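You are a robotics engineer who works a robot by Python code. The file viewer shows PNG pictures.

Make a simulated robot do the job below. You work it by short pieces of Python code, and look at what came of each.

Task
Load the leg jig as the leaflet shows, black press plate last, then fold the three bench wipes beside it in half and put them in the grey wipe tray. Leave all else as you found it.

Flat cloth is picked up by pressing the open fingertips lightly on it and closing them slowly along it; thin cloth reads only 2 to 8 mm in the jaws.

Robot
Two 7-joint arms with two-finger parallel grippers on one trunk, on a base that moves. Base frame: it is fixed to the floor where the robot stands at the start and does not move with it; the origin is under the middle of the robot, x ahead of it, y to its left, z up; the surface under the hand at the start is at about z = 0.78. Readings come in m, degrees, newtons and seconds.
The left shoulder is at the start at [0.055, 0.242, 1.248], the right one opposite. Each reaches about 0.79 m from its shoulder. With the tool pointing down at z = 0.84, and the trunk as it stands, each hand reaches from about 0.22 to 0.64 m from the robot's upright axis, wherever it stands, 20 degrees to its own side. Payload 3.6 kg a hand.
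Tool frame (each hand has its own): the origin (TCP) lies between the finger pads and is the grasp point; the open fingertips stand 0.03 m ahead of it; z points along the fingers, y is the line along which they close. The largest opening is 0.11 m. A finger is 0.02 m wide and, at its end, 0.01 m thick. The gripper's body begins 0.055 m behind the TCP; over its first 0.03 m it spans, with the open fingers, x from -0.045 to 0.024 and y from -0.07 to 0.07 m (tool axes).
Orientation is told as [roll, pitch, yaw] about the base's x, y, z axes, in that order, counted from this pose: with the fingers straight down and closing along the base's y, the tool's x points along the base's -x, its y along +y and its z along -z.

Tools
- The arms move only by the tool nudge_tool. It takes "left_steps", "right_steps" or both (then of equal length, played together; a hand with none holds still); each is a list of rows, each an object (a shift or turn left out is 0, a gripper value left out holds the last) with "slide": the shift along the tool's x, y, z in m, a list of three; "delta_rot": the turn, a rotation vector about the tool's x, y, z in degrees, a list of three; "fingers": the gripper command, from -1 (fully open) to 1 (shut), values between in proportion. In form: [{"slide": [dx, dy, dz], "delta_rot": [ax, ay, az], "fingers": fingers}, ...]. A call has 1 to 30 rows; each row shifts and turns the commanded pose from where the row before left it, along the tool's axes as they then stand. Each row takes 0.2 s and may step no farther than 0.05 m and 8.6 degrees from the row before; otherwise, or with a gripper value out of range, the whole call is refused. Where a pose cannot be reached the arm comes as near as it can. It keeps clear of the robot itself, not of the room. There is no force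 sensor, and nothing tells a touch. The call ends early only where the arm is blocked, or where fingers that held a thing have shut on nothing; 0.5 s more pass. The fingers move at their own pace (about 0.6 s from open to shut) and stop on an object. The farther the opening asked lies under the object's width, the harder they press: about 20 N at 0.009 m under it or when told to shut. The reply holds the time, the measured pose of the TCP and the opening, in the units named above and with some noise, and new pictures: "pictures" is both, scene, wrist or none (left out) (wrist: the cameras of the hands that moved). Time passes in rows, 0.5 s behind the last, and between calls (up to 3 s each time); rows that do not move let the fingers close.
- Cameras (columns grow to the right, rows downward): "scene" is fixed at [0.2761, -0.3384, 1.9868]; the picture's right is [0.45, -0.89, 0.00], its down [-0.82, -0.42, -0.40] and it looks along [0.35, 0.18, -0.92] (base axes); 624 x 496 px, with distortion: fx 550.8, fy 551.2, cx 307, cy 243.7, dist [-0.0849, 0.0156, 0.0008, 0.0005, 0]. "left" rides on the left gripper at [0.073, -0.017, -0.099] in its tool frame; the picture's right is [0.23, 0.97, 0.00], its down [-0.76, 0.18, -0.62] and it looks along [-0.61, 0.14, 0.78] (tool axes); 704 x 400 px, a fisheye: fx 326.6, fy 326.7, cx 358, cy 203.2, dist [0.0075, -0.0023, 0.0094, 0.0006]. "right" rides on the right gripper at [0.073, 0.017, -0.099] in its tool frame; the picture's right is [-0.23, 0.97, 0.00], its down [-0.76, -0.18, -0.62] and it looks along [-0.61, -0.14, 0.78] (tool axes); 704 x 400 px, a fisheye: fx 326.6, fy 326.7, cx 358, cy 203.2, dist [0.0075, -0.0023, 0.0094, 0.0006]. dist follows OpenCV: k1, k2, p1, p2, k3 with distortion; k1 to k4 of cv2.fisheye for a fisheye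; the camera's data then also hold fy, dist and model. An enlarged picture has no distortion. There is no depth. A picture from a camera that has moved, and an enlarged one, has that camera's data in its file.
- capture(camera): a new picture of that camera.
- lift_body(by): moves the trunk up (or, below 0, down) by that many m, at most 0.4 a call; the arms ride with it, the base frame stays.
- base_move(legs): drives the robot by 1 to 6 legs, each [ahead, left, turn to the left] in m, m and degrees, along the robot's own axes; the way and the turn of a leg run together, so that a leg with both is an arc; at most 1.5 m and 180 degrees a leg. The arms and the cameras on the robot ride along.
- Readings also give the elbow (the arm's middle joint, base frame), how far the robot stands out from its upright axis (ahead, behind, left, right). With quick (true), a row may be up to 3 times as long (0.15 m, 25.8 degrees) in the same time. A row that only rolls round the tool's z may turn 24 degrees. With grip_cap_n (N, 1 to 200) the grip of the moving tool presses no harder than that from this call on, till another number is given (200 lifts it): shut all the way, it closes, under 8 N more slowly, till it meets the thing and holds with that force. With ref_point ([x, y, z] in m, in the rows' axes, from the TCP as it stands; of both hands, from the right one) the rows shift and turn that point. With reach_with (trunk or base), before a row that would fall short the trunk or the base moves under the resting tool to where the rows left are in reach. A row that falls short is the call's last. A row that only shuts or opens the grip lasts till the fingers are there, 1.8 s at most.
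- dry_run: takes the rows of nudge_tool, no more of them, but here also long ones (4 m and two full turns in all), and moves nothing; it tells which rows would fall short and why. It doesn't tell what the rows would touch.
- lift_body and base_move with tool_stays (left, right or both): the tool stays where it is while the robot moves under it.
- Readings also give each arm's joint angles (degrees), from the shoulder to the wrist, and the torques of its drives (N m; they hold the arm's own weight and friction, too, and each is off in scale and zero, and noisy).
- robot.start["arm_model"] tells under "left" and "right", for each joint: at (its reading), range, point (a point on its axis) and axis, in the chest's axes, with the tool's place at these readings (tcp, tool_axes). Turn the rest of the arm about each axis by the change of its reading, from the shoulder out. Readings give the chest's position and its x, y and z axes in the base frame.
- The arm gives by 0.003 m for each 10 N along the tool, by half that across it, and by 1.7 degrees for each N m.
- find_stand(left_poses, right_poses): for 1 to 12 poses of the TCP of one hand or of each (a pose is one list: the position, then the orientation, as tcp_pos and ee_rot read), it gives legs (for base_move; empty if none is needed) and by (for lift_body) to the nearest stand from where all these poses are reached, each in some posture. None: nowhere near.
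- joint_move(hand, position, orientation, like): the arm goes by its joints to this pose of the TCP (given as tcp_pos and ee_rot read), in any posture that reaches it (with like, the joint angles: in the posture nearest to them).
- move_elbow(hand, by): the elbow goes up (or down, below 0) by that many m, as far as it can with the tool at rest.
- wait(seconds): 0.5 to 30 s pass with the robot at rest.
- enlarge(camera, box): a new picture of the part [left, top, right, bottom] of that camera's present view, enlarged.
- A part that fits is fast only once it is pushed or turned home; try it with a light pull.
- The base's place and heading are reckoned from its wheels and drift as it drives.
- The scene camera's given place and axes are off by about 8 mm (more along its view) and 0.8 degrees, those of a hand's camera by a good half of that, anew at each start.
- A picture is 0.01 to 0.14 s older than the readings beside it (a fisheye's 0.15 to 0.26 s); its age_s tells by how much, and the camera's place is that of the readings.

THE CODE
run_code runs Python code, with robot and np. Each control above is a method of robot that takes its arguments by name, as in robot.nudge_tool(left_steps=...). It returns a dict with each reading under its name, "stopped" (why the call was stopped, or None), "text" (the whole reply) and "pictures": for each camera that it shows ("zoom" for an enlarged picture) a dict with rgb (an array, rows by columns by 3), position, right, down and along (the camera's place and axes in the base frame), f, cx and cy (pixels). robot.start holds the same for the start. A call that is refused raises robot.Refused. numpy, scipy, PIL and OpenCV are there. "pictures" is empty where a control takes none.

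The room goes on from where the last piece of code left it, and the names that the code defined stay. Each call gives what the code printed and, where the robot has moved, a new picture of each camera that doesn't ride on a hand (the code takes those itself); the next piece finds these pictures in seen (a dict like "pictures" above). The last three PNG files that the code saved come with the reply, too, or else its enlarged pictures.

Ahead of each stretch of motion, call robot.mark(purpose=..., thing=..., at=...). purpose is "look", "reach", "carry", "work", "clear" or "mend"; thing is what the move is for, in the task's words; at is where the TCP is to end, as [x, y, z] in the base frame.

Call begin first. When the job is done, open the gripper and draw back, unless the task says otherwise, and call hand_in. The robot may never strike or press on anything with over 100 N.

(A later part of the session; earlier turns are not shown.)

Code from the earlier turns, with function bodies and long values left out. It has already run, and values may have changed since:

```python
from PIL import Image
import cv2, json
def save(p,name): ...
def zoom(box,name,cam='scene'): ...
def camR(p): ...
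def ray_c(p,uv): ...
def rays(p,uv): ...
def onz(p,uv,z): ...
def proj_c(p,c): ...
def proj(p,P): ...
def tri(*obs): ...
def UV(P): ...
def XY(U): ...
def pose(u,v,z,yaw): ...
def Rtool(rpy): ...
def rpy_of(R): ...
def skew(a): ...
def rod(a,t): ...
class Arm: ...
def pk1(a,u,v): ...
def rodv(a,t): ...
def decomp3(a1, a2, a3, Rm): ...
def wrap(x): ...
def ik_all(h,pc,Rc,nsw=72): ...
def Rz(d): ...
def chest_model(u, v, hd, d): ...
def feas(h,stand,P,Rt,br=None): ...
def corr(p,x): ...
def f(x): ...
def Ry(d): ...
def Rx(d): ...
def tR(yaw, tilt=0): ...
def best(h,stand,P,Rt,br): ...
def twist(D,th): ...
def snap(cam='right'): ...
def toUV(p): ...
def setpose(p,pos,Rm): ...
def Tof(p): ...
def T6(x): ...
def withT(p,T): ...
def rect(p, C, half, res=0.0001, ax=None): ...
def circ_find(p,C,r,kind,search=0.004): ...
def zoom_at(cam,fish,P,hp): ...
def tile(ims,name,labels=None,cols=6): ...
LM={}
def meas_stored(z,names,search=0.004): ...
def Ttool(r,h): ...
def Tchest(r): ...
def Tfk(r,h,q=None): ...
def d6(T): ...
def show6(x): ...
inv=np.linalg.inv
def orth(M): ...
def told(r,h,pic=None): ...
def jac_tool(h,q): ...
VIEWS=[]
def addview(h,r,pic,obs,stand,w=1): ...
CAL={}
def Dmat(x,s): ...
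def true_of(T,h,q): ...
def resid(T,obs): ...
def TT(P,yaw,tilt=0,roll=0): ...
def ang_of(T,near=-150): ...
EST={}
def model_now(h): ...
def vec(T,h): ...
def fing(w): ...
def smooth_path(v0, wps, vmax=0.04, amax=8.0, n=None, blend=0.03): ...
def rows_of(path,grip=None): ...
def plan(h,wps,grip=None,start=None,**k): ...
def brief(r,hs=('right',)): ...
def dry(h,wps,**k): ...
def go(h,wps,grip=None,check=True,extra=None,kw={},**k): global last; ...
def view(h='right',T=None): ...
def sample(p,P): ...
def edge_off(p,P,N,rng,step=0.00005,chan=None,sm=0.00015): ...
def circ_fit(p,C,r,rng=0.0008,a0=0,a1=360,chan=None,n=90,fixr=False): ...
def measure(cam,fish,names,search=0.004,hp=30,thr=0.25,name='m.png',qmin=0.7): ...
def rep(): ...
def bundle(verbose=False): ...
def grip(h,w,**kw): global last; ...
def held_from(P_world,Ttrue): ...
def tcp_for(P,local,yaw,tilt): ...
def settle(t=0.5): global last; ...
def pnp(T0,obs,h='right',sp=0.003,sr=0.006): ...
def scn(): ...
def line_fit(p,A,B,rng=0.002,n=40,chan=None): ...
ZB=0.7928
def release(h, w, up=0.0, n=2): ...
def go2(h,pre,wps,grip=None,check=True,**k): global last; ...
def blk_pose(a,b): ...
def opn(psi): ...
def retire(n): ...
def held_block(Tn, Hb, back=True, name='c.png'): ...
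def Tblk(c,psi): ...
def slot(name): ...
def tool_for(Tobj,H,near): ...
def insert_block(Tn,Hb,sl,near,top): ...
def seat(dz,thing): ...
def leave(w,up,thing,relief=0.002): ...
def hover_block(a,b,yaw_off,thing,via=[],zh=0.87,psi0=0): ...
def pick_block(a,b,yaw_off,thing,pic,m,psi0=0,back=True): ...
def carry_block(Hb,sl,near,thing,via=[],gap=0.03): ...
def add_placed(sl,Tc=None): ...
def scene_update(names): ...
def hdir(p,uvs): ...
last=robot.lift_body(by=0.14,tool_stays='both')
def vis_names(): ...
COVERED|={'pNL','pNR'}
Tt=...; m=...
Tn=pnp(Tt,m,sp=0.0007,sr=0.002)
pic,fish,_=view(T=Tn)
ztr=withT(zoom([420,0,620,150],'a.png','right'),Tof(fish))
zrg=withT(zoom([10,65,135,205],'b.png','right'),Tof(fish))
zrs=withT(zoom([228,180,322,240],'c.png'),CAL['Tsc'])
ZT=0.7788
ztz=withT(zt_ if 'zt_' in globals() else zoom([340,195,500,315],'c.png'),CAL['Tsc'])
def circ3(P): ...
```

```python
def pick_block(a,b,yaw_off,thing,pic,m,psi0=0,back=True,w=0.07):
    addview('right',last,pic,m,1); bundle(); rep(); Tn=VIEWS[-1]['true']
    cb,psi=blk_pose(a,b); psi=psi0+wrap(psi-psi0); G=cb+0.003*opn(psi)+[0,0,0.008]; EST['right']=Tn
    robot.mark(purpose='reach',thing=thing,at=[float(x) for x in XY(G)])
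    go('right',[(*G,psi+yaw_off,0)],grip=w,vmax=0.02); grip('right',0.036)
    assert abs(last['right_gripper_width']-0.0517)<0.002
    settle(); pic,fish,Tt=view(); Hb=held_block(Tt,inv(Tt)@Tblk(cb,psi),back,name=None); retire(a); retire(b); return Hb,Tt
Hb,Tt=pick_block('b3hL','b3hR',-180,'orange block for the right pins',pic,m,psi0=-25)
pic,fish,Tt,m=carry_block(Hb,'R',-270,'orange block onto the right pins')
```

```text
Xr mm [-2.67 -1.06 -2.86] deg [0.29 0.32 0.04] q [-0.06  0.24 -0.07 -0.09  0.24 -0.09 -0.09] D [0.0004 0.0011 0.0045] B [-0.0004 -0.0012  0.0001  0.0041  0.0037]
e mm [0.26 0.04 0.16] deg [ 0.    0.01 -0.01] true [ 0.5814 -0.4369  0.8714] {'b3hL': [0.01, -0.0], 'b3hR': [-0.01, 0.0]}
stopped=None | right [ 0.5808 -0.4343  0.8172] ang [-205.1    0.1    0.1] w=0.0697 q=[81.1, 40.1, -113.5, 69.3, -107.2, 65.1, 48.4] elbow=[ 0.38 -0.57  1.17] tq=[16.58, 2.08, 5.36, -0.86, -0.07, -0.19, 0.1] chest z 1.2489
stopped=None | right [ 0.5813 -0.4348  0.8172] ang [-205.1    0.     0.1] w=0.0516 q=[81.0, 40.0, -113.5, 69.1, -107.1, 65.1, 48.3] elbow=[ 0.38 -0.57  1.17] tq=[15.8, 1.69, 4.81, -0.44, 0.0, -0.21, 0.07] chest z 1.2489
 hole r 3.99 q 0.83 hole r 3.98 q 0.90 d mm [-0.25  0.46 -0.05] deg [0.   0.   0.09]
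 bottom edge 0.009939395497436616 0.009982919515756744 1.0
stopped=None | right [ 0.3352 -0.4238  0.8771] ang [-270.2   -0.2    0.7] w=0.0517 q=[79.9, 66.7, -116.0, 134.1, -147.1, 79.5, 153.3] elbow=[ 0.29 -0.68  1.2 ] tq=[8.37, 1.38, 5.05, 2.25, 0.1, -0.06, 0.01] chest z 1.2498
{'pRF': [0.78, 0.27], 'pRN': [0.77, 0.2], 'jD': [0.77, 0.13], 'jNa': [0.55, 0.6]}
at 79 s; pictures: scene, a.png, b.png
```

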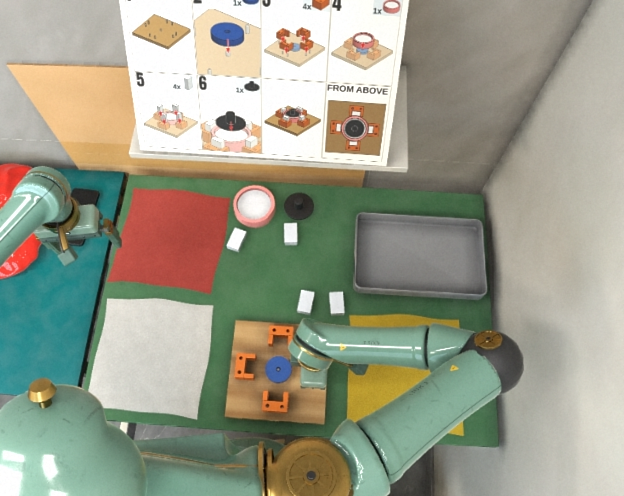

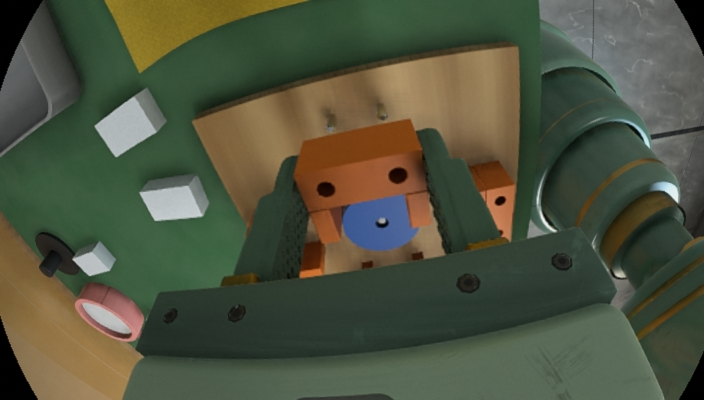

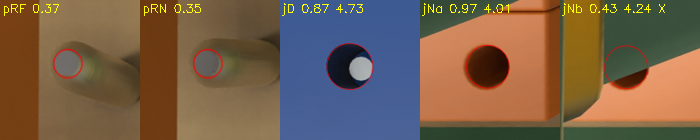

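```python
addview('right',last,pic,m,1); bundle(); rep()
Tn=pnp(VIEWS[-1]['true'],m,sp=0.0015,sr=0.003); Hb=held_block(Tn,Hb,name=None)
cs,ps_=slot('R'); print('block now',(Tn@Hb)[:3,3],'slot',cs,ps_)
pic,fish,Tt=insert_block(Tn,Hb,'R',-270,0.004); save(pic,'a.png')
Hb2=held_block(Tt,Hb); off=(Tt@Hb2)[:3,3]-cs; print('block now',off)
if off[2]<0.0055:
    seat(off[2]+0.0025,'orange block onto the right pins'); print('block now',(model_now('right')@Hb2)[:3,3]-cs)
```

```text
Xr mm [-2.68 -1.09 -3.02] deg [0.28 0.32 0.04] q [-0.06  0.23 -0.09 -0.09  0.25 -0.1  -0.09] D [0.0002 0.0012 0.0045] B [-0.0005 -0.0011  0.0003  0.0041  0.0038]
e mm [ 0.19  0.52 -0.06] deg [-0.02 -0.01  0.  ] true [ 0.3343 -0.4243  0.8771] {'pRF': [0.01, 0.03], 'pRN': [-0.01, -0.02], 'jD': [0.0, -0.01], 'jNa': [0.0, 0.0]}
pnp d mm [ 0.01 -0.01  0.02] deg [-0.01 -0.01 -0.  ] sd [0.11 0.14 0.22] max res 0.028
 hole r 3.98 q 0.86 hole r 4.02 q 0.92 d mm [-0.07 -0.2  -0.13] deg [ 0.    0.   -0.11]
 bottom edge 0.010005171111975538 0.00993748766211343 1.0
block now [ 0.3345 -0.4269  0.8688] slot [ 0.3359 -0.4271  0.8228] -89.98467138537751
stopped=None | right [ 0.3358 -0.4244  0.8351] ang [-270.1   -0.1    0.2] w=0.0517 q=[73.3, 63.4, -116.1, 127.9, -150.8, 74.0, 156.1] elbow=[ 0.3  -0.67  1.17] tq=[8.2, 2.54, 4.35, 3.12, -0.04, -0.12, 0.06] chest z 1.2498
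 hole r 3.94 q 0.79 hole r 4.01 q 0.91 d mm [-0.09 -0.01 -0.18] deg [ 0.   0.  -0.1]
 bottom edge 0.010079192782717654 0.009988265914334625 1.0
block now [ 0.     -0.0002  0.0037]
stopped=None | right [ 0.3361 -0.4242  0.8319] ang [-270.1    0.1    0.1] w=0.0517 q=[72.7, 63.3, -115.9, 127.3, -150.9, 73.3, 156.3] elbow=[ 0.3  -0.67  1.17] tq=[5.89, 3.23, 2.58, 1.28, 0.2, 0.0, 0.02] chest z 1.2499
went down mm 3.4005274720140255 of 6.246557357045211 [6.79, 2.96, 2.61, 1.87, 0.11, 0.07, 0.02]
block now [0.0006 0.0005 0.0006]
at 82 s; pictures: scene, a.png, c.png
```

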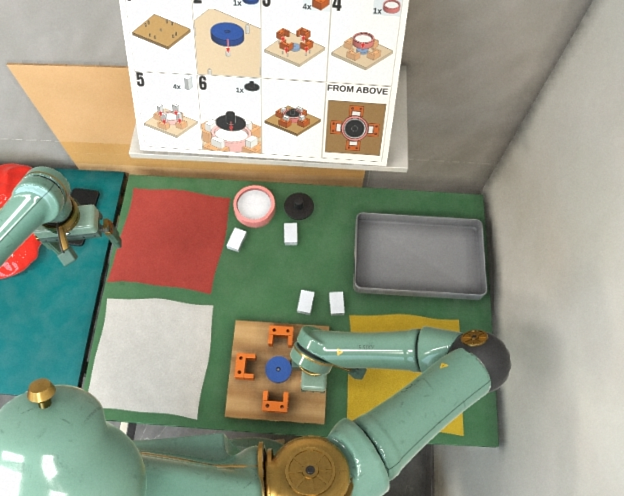

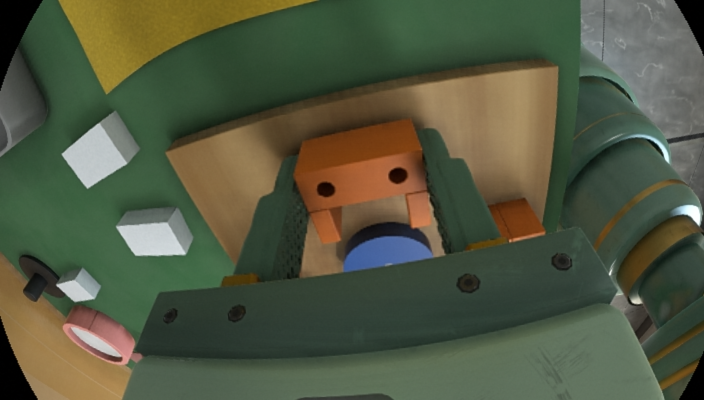

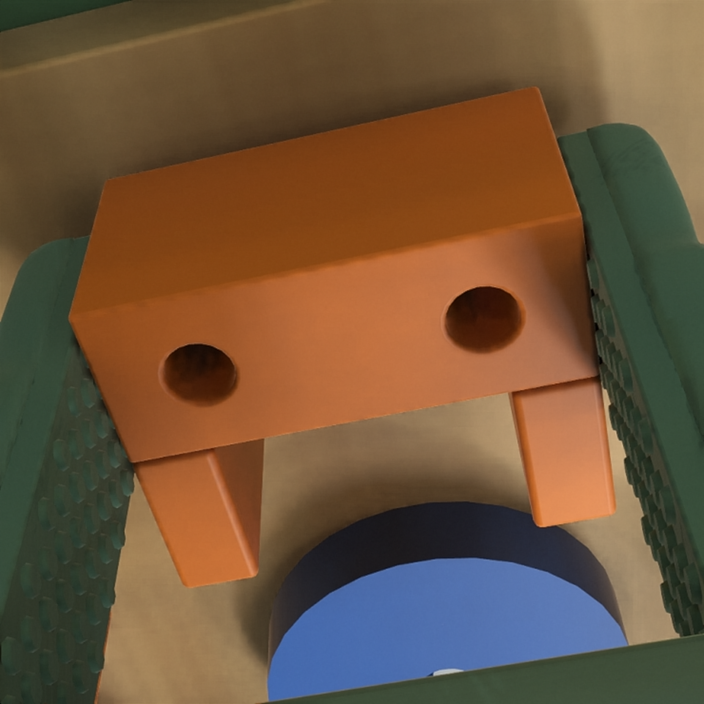

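```python
def rect_fit(p,c,psi,L,Wd,rng=0.003,chan=None):
    # rectangle in the plane z=c[2]; long axis at angle psi from +u
    c=np.array(c,float)
    for it in range(3):
        ex=Rz(psi)@[1,0,0]; ey=Rz(psi)@[0,1,0]; r=rng if it==0 else 0.0012; E=[]
        for a,b in (((1,-.7),(1,.7)),((-1,-.7),(-1,.7)),((-.8,1),(.8,1)),((-.8,-1),(.8,-1))):
            E.append(line_fit(p,c+a[0]*L/2*ex+a[1]*Wd/2*ey,c+b[0]*L/2*ex+b[1]*Wd/2*ey,r,chan=chan))
        mid=[(e[0]+e[1])/2 for e in E]; xs=[(mid[0]-c)@ex,(mid[1]-c)@ex]; ys=[(mid[2]-c)@ey,(mid[3]-c)@ey]
        dps=np.mean([np.degrees(np.arctan2((e[1]-e[0])@ey,(e[1]-e[0])@ex)) for e in E[2:]])
        c=c+np.mean(xs)*ex+np.mean(ys)*ey; L=xs[0]-xs[1]; Wd=ys[0]-ys[1]; psi+=dps
    return c,psi,L,Wd,[e[2] for e in E]
LEG={}; vs=[]
for n,c,ps0 in (('leg1',(0.638,-0.220),-22),('leg2',(0.661,-0.345),2),('leg3',(0.4955,-0.394),-8),('leg4',(0.498,-0.464),5)):
    c=np.r_[c,ZT+0.016]; z=zoom_at('scene',scn(),c,42); im,P=rect(z,c,0.04,0.0002)
    mk=(im.min(2)>0.88*np.percentile(im.min(2),92)).astype(np.uint8); n_,lab,stt,cen=cv2.connectedComponentsWithStats(mk); k=lab[200,200]
    pts=P[lab==k][:,:2]; (cx,cy),(w,h_),an=cv2.minAreaRect((pts*1000).astype(np.float32)); 
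    if w<h_: w,h_,an=h_,w,an+90
    an=(an+90)%180-90; LEG[n]=[np.array([cx/1000,cy/1000,ZT+0.016]),an]; print(n,cx,cy,w,h_,an)
    ex=Rz(an)@[1,0,0]; ey=Rz(an)@[0,1,0]; cs_=np.array([LEG[n][0]+a*w/2000*ex+b*h_/2000*ey for a,b in((1,1),(1,-1),(-1,-1),(-1,1))]); print(cs_[:,:2].ravel())
    px=np.c_[199.5-(cs_[:,1]-c[1])/0.0002,199.5-(cs_[:,0]-c[0])/0.0002]; cv2.polylines(im,[px.round().astype(np.int32)],True,(255,0,0),1); vs.append(im)
tile(vs,'a.png',cols=2)
```

```text
leg1 636.5496215820312 -220.9290008544922 52.989315032958984 29.968040466308594 -16.52587127685547
[ 0.6662 -0.2141  0.6577 -0.2428  0.6069 -0.2278  0.6154 -0.199 ]
leg2 661.7056274414062 -348.6292419433594 49.98811340332031 29.96639060974121 5.092178821563721
[ 0.6853 -0.3315  0.6879 -0.3613  0.6381 -0.3658  0.6355 -0.3359]
leg3 494.61614990234375 -395.75738525390625 49.84928894042969 29.926267623901367 -7.495857238769531
[ 0.5213 -0.3842  0.5174 -0.4138  0.468  -0.4073  0.4719 -0.3777]
leg4 496.3236999511719 -466.1361999511719 49.752220153808594 30.256349563598633 6.666729927062988
[ 0.5193 -0.4482  0.5228 -0.4783  0.4734 -0.4841  0.4699 -0.454 ]
at 82 s; pictures: a.png
```

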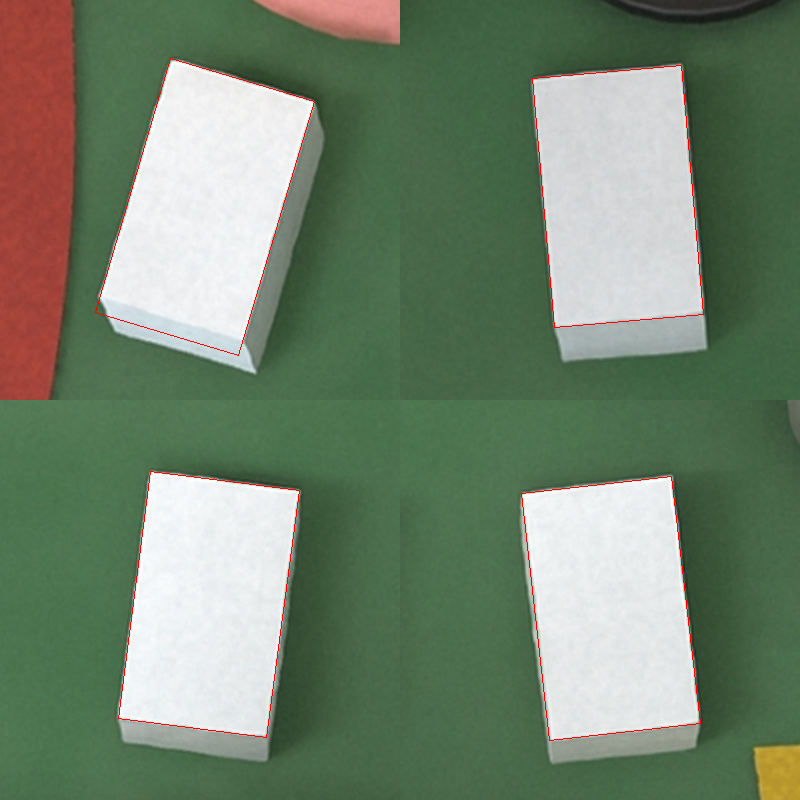

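```python
LEG['leg1'][0]=np.array([0.638,-0.2214,ZT+0.016])
leave(0.076,0.032,'orange block on the right pins',relief=0.0025); COVERED|={'pRF','pRN'}; add_placed('R')
RC=np.array([0.7267,-0.2554,ZT+0.030])
def tcp_grasp(C,yaw,tilt,ahead):  # C lies on the tool axis, 'ahead' of the TCP
    return np.array(C)-ahead*TT([0,0,0],yaw,tilt)[:3,2]
Gr=tcp_grasp(RC-[0,0,0.009],-133,-8,0.021); print(Gr)
robot.mark(purpose='reach',thing='pink ring',at=[float(x) for x in XY(Gr)])
go('right',[(0.365,-0.412,0.882,-257,-1),(0.585,-0.305,0.882,-160,-6)],grip=lambda s:0.076+0.034*min(1,1.5*s),blend=0.04)
last=robot.lift_body(by=-0.16,tool_stays='both'); brief(last,('right','left'))
dry('right',[(Gr[0]-0.005,Gr[1]-0.005,0.868,-133,-8),(*Gr,-133,-8)])
```

```text
stopped=None | right [ 0.3349 -0.4247  0.8627] ang [-270.1    0.1    0.1] w=0.0757 q=[76.0, 66.3, -114.5, 132.3, -149.2, 77.9, 153.8] elbow=[ 0.29 -0.68  1.19] tq=[8.57, 2.01, 4.42, 2.18, 0.06, -0.03, 0.01] chest z 1.2498
[ 0.7247 -0.2575  0.8206]
stopped=None | right [ 0.5859 -0.3039  0.883 ] ang [-160.    -6.2    0.2] w=0.1097 q=[91.6, 29.0, -117.7, 78.3, -110.1, 65.3, 23.9] elbow=[ 0.41 -0.51  1.21] tq=[17.38, 0.22, 6.13, -0.74, -0.14, -0.29, 0.09] chest z 1.2503
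stopped=None | right [ 0.5854 -0.3032  0.8851] ang [-160.2   -6.3    0.2] w=0.1097 q=[121.7, 39.9, -115.9, 103.3, -108.8, 82.0, 26.9] elbow=[ 0.44 -0.56  1.15] tq=[14.52, -1.86, 6.5, -1.98, -0.08, -0.27, 0.03] | left [0.5171 0.0413 1.0163] ang [10.3 -0.1  0.1] w=0.1100 q=[107.2, 31.8, -73.1, 93.7, 147.8, -139.5, 117.1] elbow=[0.33 0.24 1.11] tq=[14.87, -0.65, 8.45, -1.19, 0.0, 0.2, -0.23] chest z 1.0932
7 every row is in reach
at 90 s; pictures: scene
```

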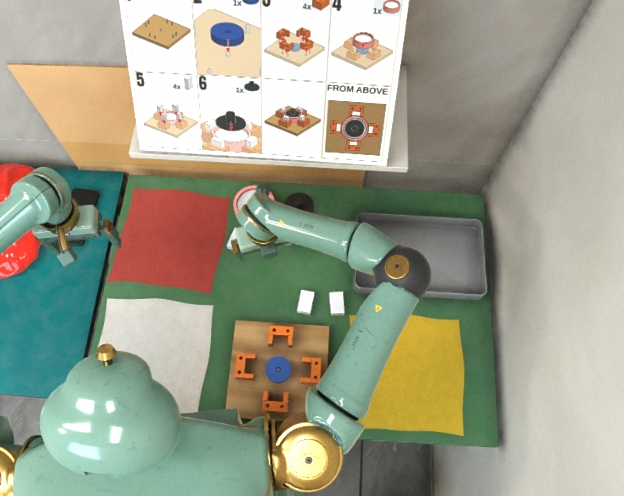

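```python
go('right',[(Gr[0]-0.004,Gr[1]-0.004,0.866,-133,-8)]); settle()
pic,fish,Tt=view(); save(pic,'a.png')
def ring_fit(fish,C,name='b.png',hp=130):
    z=zoom_at('right',fish,C,hp); 
    Ci,ri,qi=circ_fit(z,C,0.042,rng=0.002,n=120); 
    im,P=rect(z,C,0.07,0.0002); 
    for rr in (0.042,0.05): cv2.circle(im,(350,350),int(rr/0.0002),(0,0,255),1,cv2.LINE_AA)
    Image.fromarray(im).save(name); return z
z=ring_fit(fish,RC)
ms=scene_update(['jRa','jRb'])
```

```text
stopped=None | right [ 0.7212 -0.2613  0.865 ] ang [-133.    -8.    -0.3] w=0.1097 q=[110.3, 19.5, -112.2, 54.7, -96.0, 82.0, -29.0] elbow=[ 0.47 -0.45  1.11] tq=[19.4, -0.84, 5.7, -2.16, -0.05, -0.31, 0.09] chest z 1.0931
scene {}
at 93 s; pictures: scene, a.png, b.png
```

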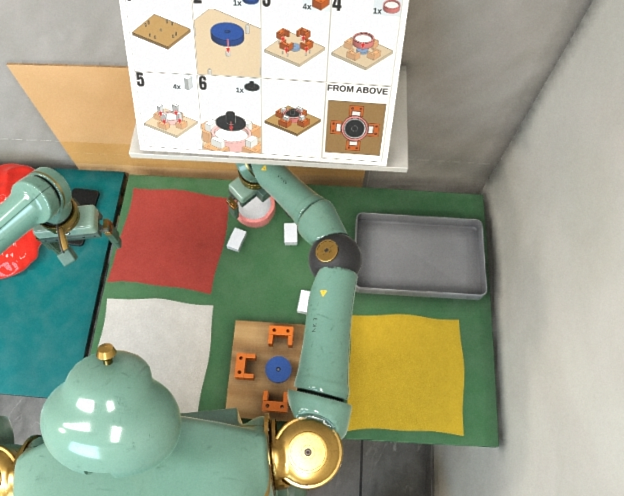

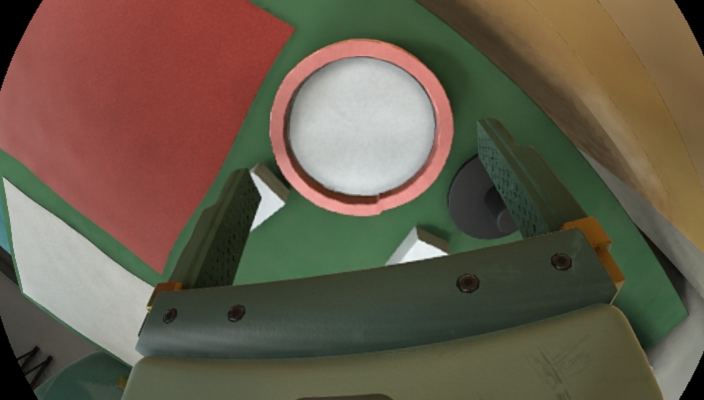

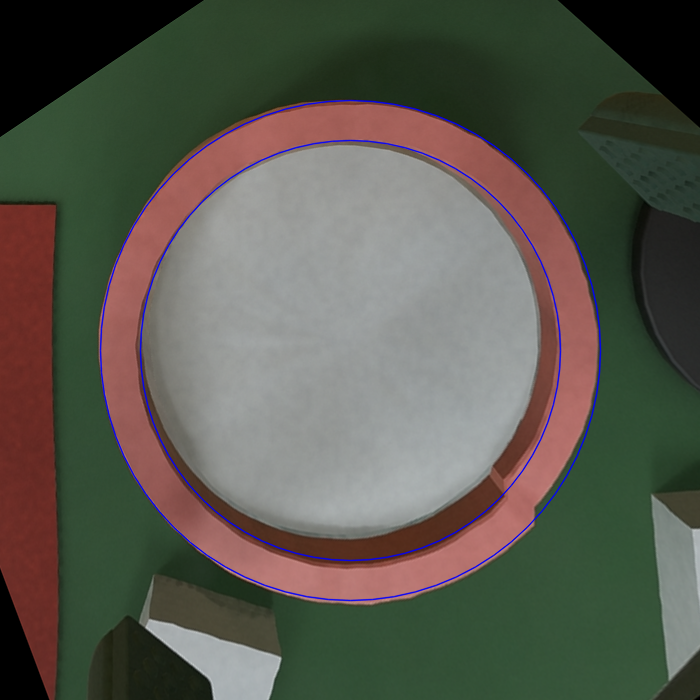

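```python
EST['right']=Tt; RC=RC+[-0.0002,0.0001,0]; Gr=tcp_grasp(RC-[0,0,0.009],-133,-8,0.021)
go('right',[(Gr[0]-0.0005,Gr[1]-0.0005,0.845,-133,-8),(*Gr,-133,-8)],vmax=0.015)
grip('right',0.088); settle()
pic,fish,Tt=view(); save(pic,'a.png'); z=ring_fit(fish,RC,hp=150)
```

```text
stopped=None | right [ 0.724  -0.2563  0.8211] ang [-133.    -8.    -0.2] w=0.1097 q=[105.1, 17.3, -111.9, 50.5, -96.2, 78.1, -28.9] elbow=[ 0.47 -0.44  1.08] tq=[20.07, 0.0, 5.21, -1.8, -0.04, -0.31, 0.13] chest z 1.0931
stopped=None | right [ 0.7245 -0.257   0.8208] ang [-133.    -8.    -0.2] w=0.0900 q=[105.0, 17.2, -111.9, 50.1, -96.1, 78.2, -29.2] elbow=[ 0.47 -0.44  1.08] tq=[18.79, 0.01, 5.22, -2.46, -0.01, -0.26, 0.06] chest z 1.0931
at 95 s; pictures: scene, a.png, b.png
```

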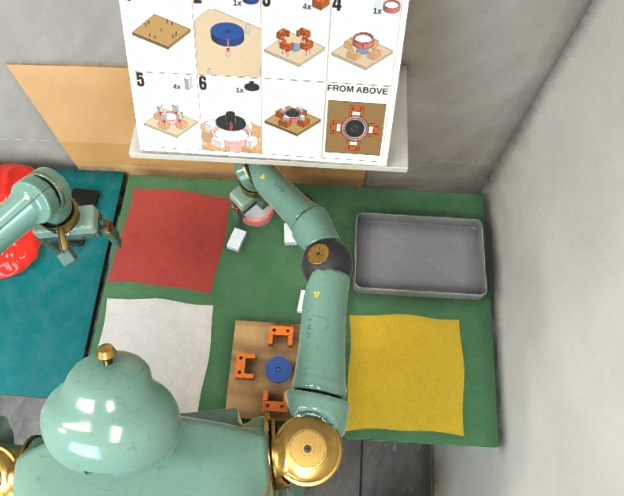

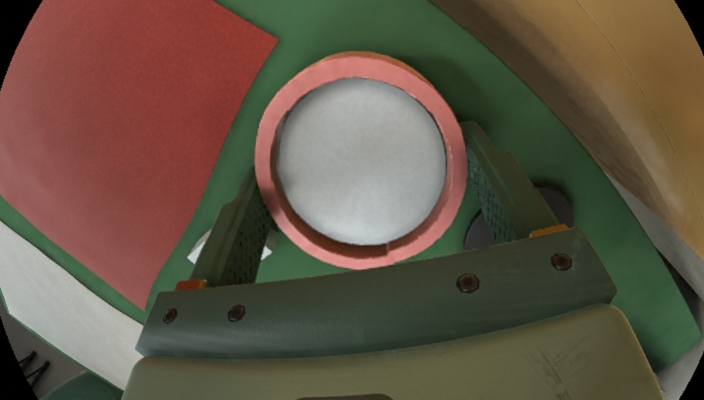

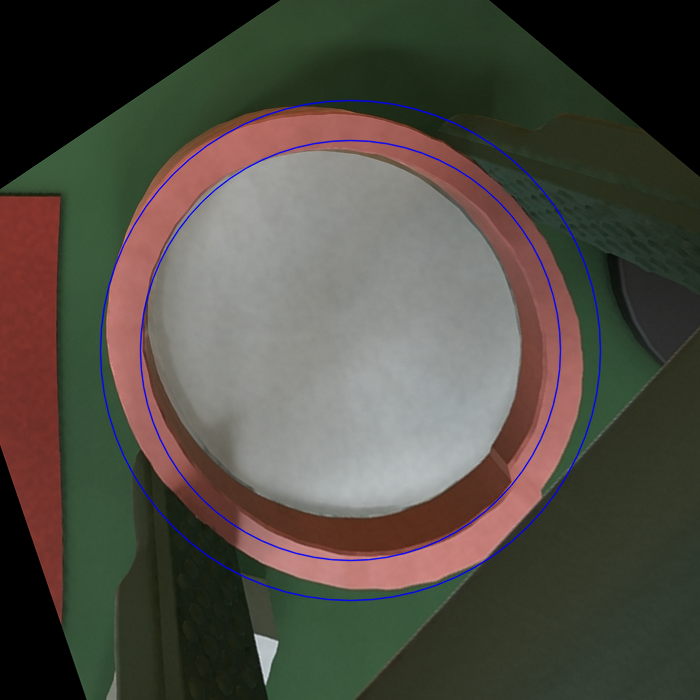

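```python
v=vec(Tt,'right'); hr=held_from(RC,Tt); print(hr)
JC=LM['pC'][0].copy(); JC[2]=ZB+0.030
Pr=tcp_for(JC+[0,0,0.05],hr,-135,-8); print(Pr)
robot.mark(purpose='carry',thing='pink ring onto the blue disc',at=[float(x) for x in XY(Pr-[0,0,0.05])])
go2('right',[{'fingers':fing(0.093)}],[(v[0],v[1],0.872,*v[3:]),(0.57,-0.292,0.882,-134,-8)],blend=0.025)
pic,fish,Tt=view(); save(pic,'a.png'); z=ring_fit(fish,(Tt@np.r_[hr,1])[:3],hp=150)
```

```text
[ 0.0013 -0.0003  0.0121]
[ 0.334  -0.3494  0.8846]
stopped=None | right [ 0.5699 -0.2922  0.882 ] ang [-133.5   -8.     0.1] w=0.0931 q=[120.4, 41.7, -114.3, 107.1, -108.4, 78.8, 3.9] elbow=[ 0.43 -0.57  1.15] tq=[14.19, -1.46, 7.21, -1.45, -0.01, -0.15, 0.08] chest z 1.0931
at 98 s; pictures: scene, a.png, b.png
```

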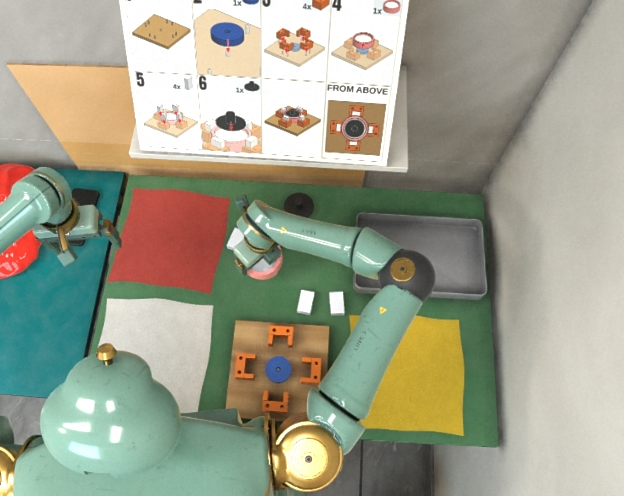

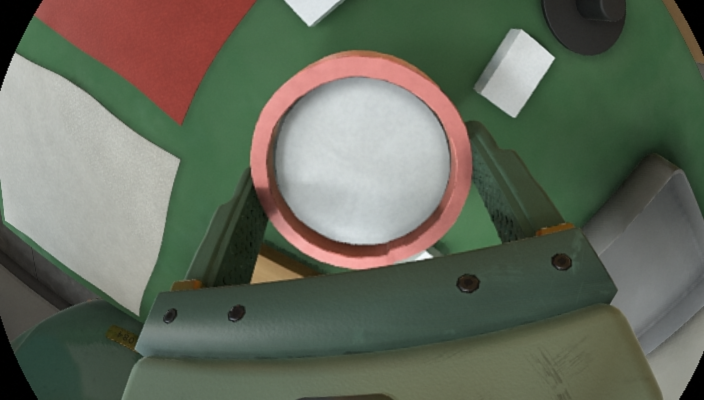

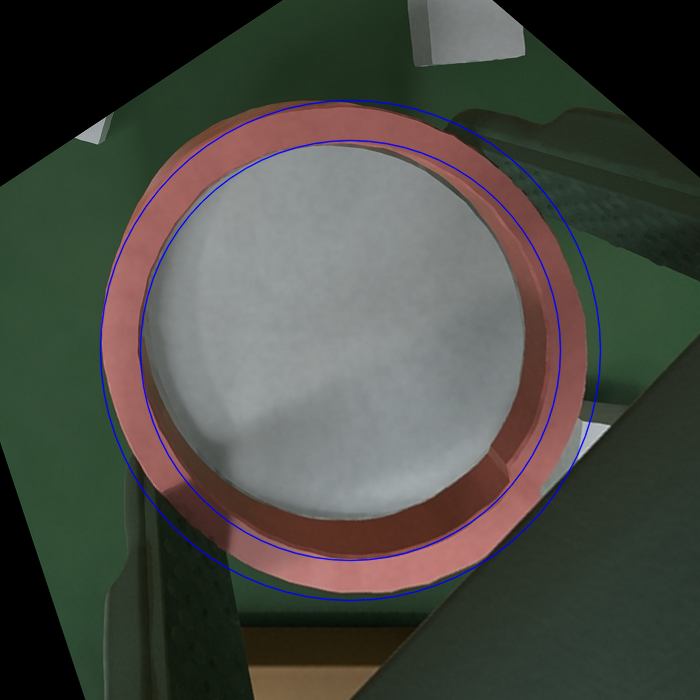

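```python
ms=scene_update(['jRa','jRb'])
last=robot.lift_body(by=0.158,tool_stays='both'); brief(last,('right','left'))
hr=held_from((Tt@np.r_[hr,1])[:3]+[0.0007,0.001,0],Tt); Pr=tcp_for(JC+[0,0,0.045],hr,-135,-8)
go('right',[(*Pr,-135,-8)]); settle()
pic,fish,Tt=view(); save(pic,'a.png')
m=measure('right',fish,[n for n in LM if n[0]=='j' and n!='jD'],search=0.004,name='c.png'); print(resid(Tof(fish),m))
z=ring_fit(fish,(Tt@np.r_[hr,1])[:3],hp=150)
```

```text
scene {'jRa': [0.17, -0.43], 'jRb': [0.16, -0.34]}
stopped=None | right [ 0.5693 -0.293   0.8802] ang [-133.6   -7.9   -0. ] w=0.0931 q=[93.4, 30.6, -119.6, 83.6, -107.8, 60.3, 1.7] elbow=[ 0.41 -0.52  1.22] tq=[17.16, 0.41, 6.42, -0.83, -0.09, -0.19, 0.09] | left [0.5183 0.0414 1.0146] ang [10.2 -0.2  0.1] w=0.1100 q=[74.9, 25.6, -64.5, 82.3, 115.5, -129.4, 97.2] elbow=[0.29 0.2  1.15] tq=[16.99, 0.94, 7.84, 1.58, 0.21, 0.08, -0.13] chest z 1.2451
stopped=None | right [ 0.3319 -0.3498  0.8796] ang [-135.1   -7.7    0.4] w=0.0931 q=[89.9, 50.3, -129.0, 136.7, -155.3, 72.6, 44.4] elbow=[ 0.36 -0.62  1.21] tq=[10.0, 0.32, 4.43, 2.55, -0.06, -0.24, 0.01] chest z 1.2483
{'jFa': [0.11, -0.28], 'jFb': [0.04, -0.64], 'jLa': [0.2, -0.28], 'jLb': [0.19, -0.29], 'jRb': [-0.39, -0.91]}
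at 103 s; pictures: scene, a.png, c.png, b.png
```

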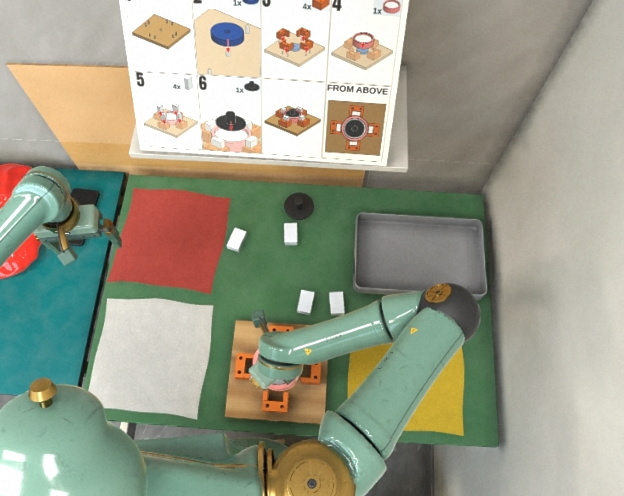

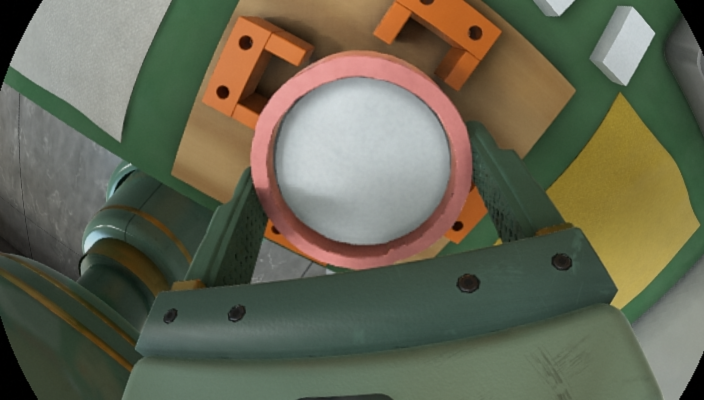

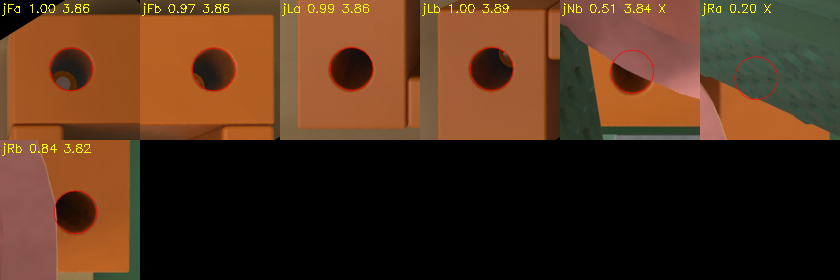

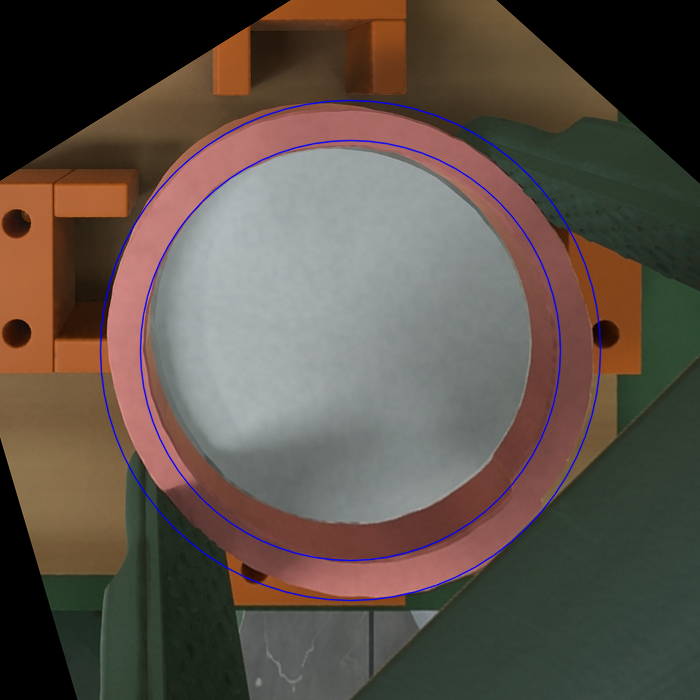

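```python
addview('right',last,pic,m,1); bundle(); rep(); Tn=VIEWS[-1]['true']; EST['right']=Tn
JC=np.mean([LM[n][0] for n in LM if n[0]=='j' and n!='jD'],axis=0); print('blocks centre',JC,'pin',LM['pC'][0],{n:np.round(LM[n][0],4).tolist() for n in LM if n[0]=='j'}); JC[:2]=(JC[:2]+LM['pC'][0][:2])/2; JC[2]=ZB+0.03
print('ring now',(Tn@np.r_[hr,1])[:3])
P1=tcp_for(JC+[0,0,0.036],hr,-135,-8); P2=tcp_for(JC+[0,0,0.004],hr,-135,-8)
go('right',[(*P1,-135,-8),(*P2,-135,-8)],vmax=0.008,blend=0.002); settle()
pic,fish,Tt=view(); save(pic,'a.png')
m=measure('right',fish,[n for n in LM if n[0]=='j' and n!='jD'],search=0.004,name=None); Tn=pnp(Tt,m,sp=0.001,sr=0.002)
pic,fish,_=view(T=Tn); print('ring now',(Tn@np.r_[hr,1])[:3]-JC); z=ring_fit(fish,(Tn@np.r_[hr,1])[:3],hp=150)
```

```text
Xr mm [-2.7  -1.08 -3.04] deg [0.28 0.33 0.04] q [-0.06  0.24 -0.09 -0.08  0.25 -0.1  -0.09] D [0.0001 0.0013 0.0045] B [-0.0006 -0.0011  0.0004  0.0041  0.0038]
e mm [ 0.07 -0.21 -0.03] deg [ 0.    0.01 -0.01] true [ 0.3325 -0.3499  0.8795] {'jFa': [-0.01, -0.0], 'jFb': [-0.0, 0.0], 'jLa': [0.0, 0.01], 'jLb': [0.0, 0.0], 'jRb': [0.01, -0.01]}
blocks centre [ 0.3362 -0.3474  0.8234] pin [ 0.3358 -0.3471  0.8025] {'jFa': [0.4163, -0.3324, 0.8238], 'jFb': [0.4164, -0.3623, 0.8238], 'jD': [0.3361, -0.3473, 0.8058], 'jLa': [0.321, -0.2674, 0.8235], 'jLb': [0.3509, -0.2673, 0.8236], 'jNa': [0.2566, -0.3623, 0.8234], 'jNb': [0.2567, -0.3323, 0.8228], 'jRa': [0.351, -0.4275, 0.8228], 'jRb': [0.3209, -0.4274, 0.8238]}
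ring now [ 0.3351 -0.3468  0.8676]
stopped=None | right [ 0.3337 -0.3497  0.8404] ang [-135.1   -8.    -0.4] w=0.0945 q=[83.3, 49.0, -128.8, 130.6, -158.5, 68.0, 45.5] elbow=[ 0.36 -0.61  1.18] tq=[8.97, 0.82, 3.31, 1.55, -0.16, -0.02, 0.04] chest z 1.2483
pnp d mm [ 0.17 -0.36  0.11] deg [-0.04  0.3  -0.  ] sd [0.05 0.07 0.1 ] max res 0.058
ring now [0.0007 0.0001 0.0045]
at 106 s; pictures: scene, a.png, b.png
```

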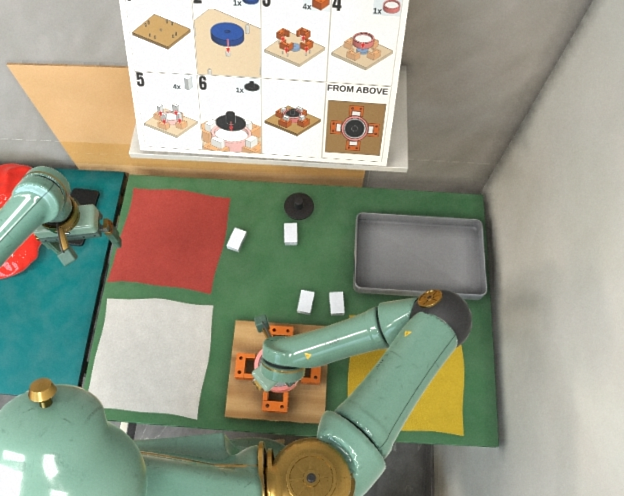

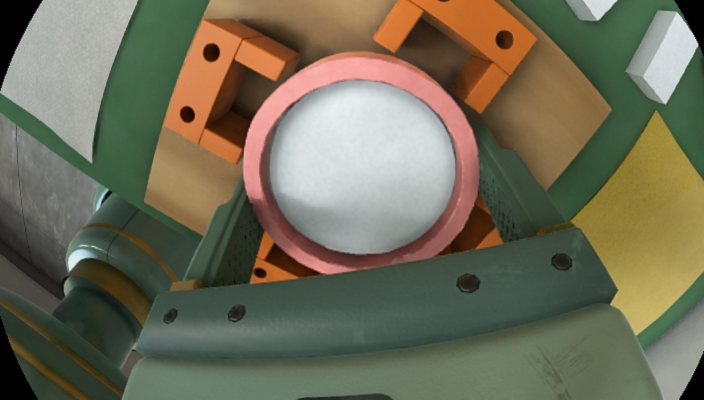

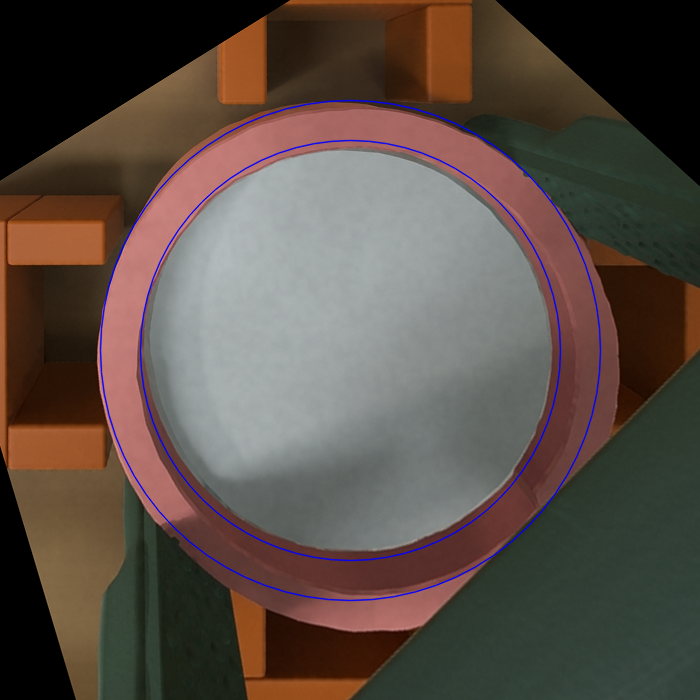

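```python
pic,fish,_=view(T=Tn); z=zoom_at('right',fish,JC+[0,0,0.012],160); save(z,'a.png')
ims=[]
for dz in (0.008,0.012):
    im,P=rect(z,JC+[0,0,dz],0.07,0.0002)
    for rr in (0.042,0.05): cv2.circle(im,(350,350),int(rr/0.0002),(0,0,255),1,cv2.LINE_AA)
    ims.append(im)
tile(ims,'b.png',cols=2)
zl=zoom([190,95,335,160],'c.png')
```

```text
at 106 s; pictures: a.png, b.png, c.png
```

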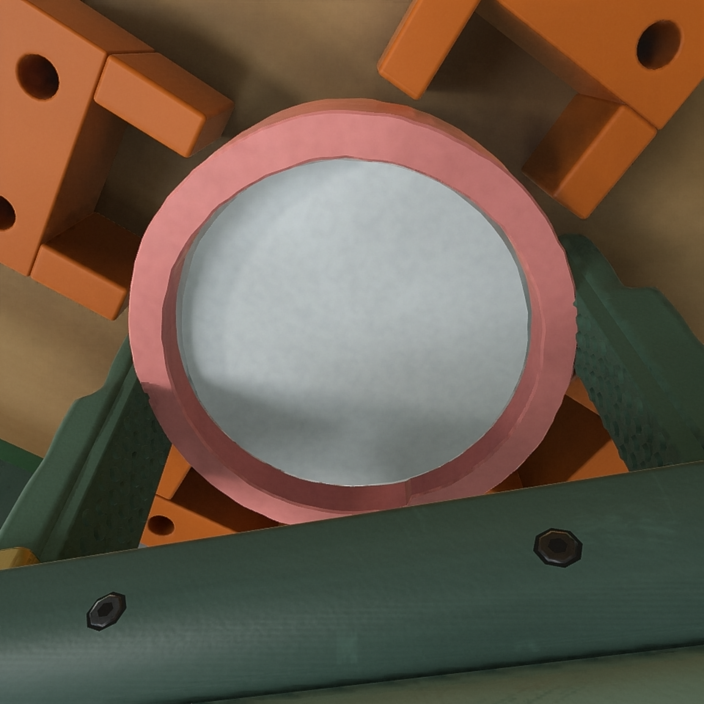

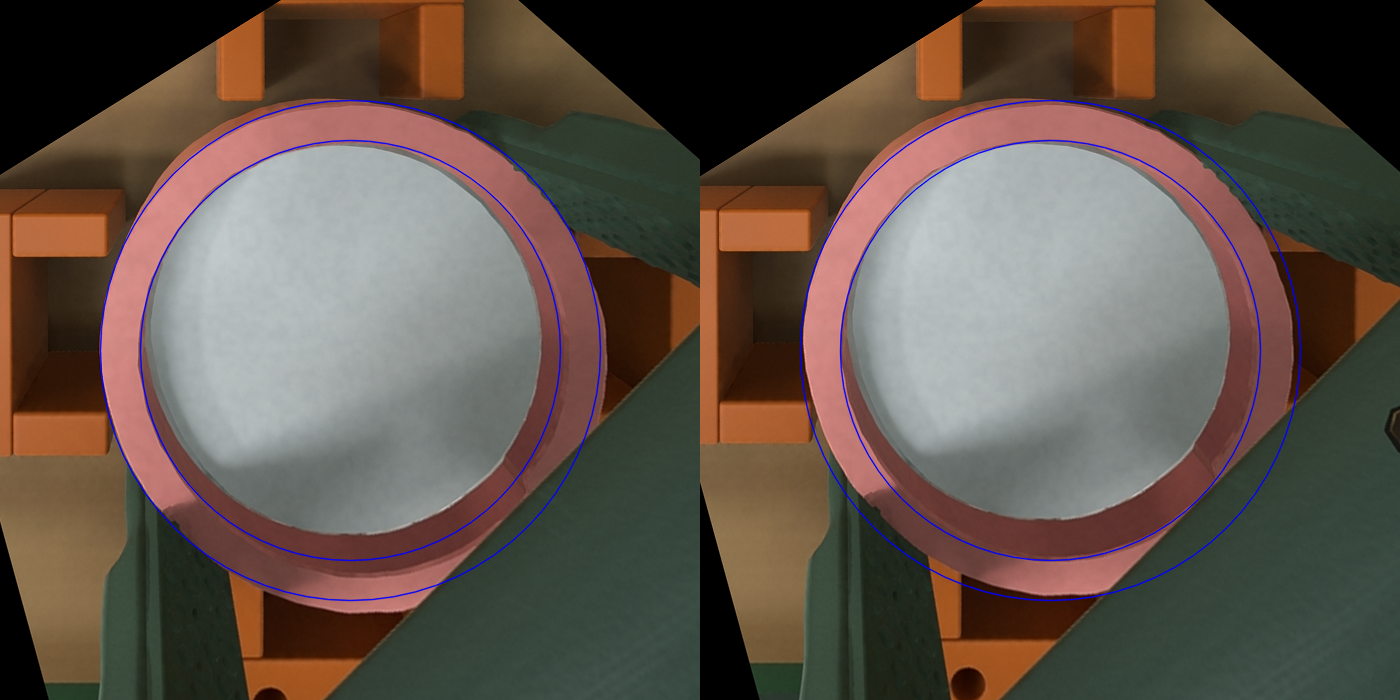

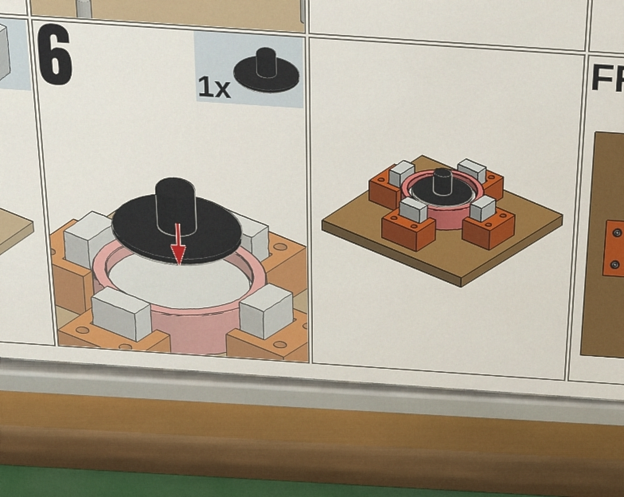

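```python
leave(0.11,0.045,'pink ring',relief=0.001); settle()
pic,fish,Tt=view(); save(pic,'a.png')
m=measure('right',fish,[n for n in LM if n[0]=='j' and n!='jD'],search=0.004,name=None); Tn=pnp(Tt,m,sp=0.001,sr=0.002); pic,fish,_=view(T=Tn)
z=ring_fit(fish,JC+[0,0,0.012],hp=130)
def opts(h,P,Rt,r=None,br=None,nsw=72):
    Tc=Tchest(last if r is None else r); s=ik_all(h,Tc[:3,:3].T@(np.array(P)-Tc[:3,3]),Tc[:3,:3].T@Rt,nsw)
    if s is None: return 'none'
    Q,E,M=s; Ew=E@Tc[:3,:3].T+Tc[:3,3]; sg=1 if h=='left' else -1; out=''
    for b in (1,-1):
        k=(Ew[:,2]>0.93)&(Ew[:,1]>-0.76)&((E[:,1]*sg>0.2)|(E[:,0]>0.25))&(np.sign(Q[:,5])==b)
        if k.any(): i=M[k].min(1).argmax(); out+=' br%d m=%d q=%s el=%s'%(b,M[k][i].min(),np.round(Q[k][i]).astype(int).tolist(),np.round(Ew[k][i],2))
    return out
c=JC
for nm,P,y,t in [('pick1',(.605,-.21,.81),-196.5,-48),('pick2',(.628,-.351,.81),-175,-48),('pick3',(.526,-.40,.81),-187.5,42),('pick4',(.528,-.462,.81),-173,42),
   ('F out low',(c[0]+.078,c[1],.86),-180,42),('N in low',(c[0]-.04,c[1],.866),-180,42),('N out up',(c[0]-.078,c[1],.86),-180,-48),
   ('R out up',(c[0],c[1]-.08,.858),-90,-48),('R out low',(c[0],c[1]-.078,.86),-270,42),('L out up',(c[0],c[1]+.08,.858),-270,-48),('L out low',(c[0],c[1]+.078,.86),-90,42),('L in up',(c[0],c[1]+.04,.864),-90,-48)]:
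    print(nm,opts('right',P,tR(y,t)))
```

```text
stopped=None | right [ 0.3332 -0.35    0.8847] ang [-135.1   -8.    -0.1] w=0.1098 q=[90.8, 51.2, -128.8, 137.3, -154.1, 72.1, 43.7] elbow=[ 0.36 -0.62  1.21] tq=[10.49, 0.73, 4.56, 2.38, -0.09, -0.29, 0.0] chest z 1.248
pnp d mm [ 0.22 -0.3   0.  ] deg [0.01 0.01 0.  ] sd [0.08 0.12 0.08] max res 0.515
pick1  br1 m=26 q=[40, 3, -56, 63, 137, 85, 58] el=[ 0.3  -0.39  1.  ] br-1 m=31 q=[57, 9, -88, 63, 31, -88, -52] el=[ 0.35 -0.41  1.05]
pick2  br1 m=4 q=[18, -7, 7, 82, 160, 53, -16] el=[ 0.2  -0.38  0.95] br-1 m=61 q=[53, 38, -84, 82, 18, -55, -80] el=[ 0.33 -0.57  1.07]
pick3 none
pick4 none
F out low  br1 m=49 q=[71, 36, -97, 78, -109, 111, 13] el=[ 0.38 -0.55  1.13] br-1 m=23 q=[56, 35, -73, 78, 140, -131, -81] el=[ 0.35 -0.55  1.08]
N in low  br1 m=36 q=[57, 46, -88, 107, -117, 107, 34] el=[ 0.33 -0.6   1.1 ] br-1 m=33 q=[57, 46, -88, 107, 131, -107, -78] el=[ 0.33 -0.6   1.1 ]
N out up  br1 m=6 q=[36, 42, -117, 138, 91, 143, 56] el=[ 0.25 -0.6   1.02] br-1 m=6 q=[36, 42, -117, 138, 23, -143, -12] el=[ 0.25 -0.6   1.02]
R out up  br1 m=28 q=[-2, 78, -39, 115, -72, 37, -99] el=[ 0.17 -0.73  1.16] br-1 m=28 q=[-2, 78, -39, 115, 127, -37, 100] el=[ 0.17 -0.73  1.16]
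R out low  br1 m=24 q=[2, 79, -42, 119, -87, 37, 97] el=[ 0.18 -0.73  1.17] br-1 m=24 q=[2, 79, -42, 119, 112, -37, -63] el=[ 0.18 -0.73  1.17]
L out up  br1 m=19 q=[78, 1, -122, 91, -144, 133, 149] el=[ 0.4  -0.36  1.14] br-1 m=23 q=[75, 3, -118, 91, 135, -140, 72] el=[ 0.39 -0.37  1.13]
L out low  br1 m=24 q=[81, 4, -122, 97, -139, 124, -23] el=[ 0.4  -0.38  1.15] br-1 m=28 q=[78, 6, -119, 97, 128, -130, -114] el=[ 0.4  -0.39  1.14]
L in up  br1 m=21 q=[41, 67, -83, 122, -108, 27, -49] el=[ 0.24 -0.69  1.13] br-1 m=21 q=[41, 67, -83, 122, 85, -27, 145] el=[ 0.24 -0.69  1.13]
at 108 s; pictures: scene, a.png, b.png
```

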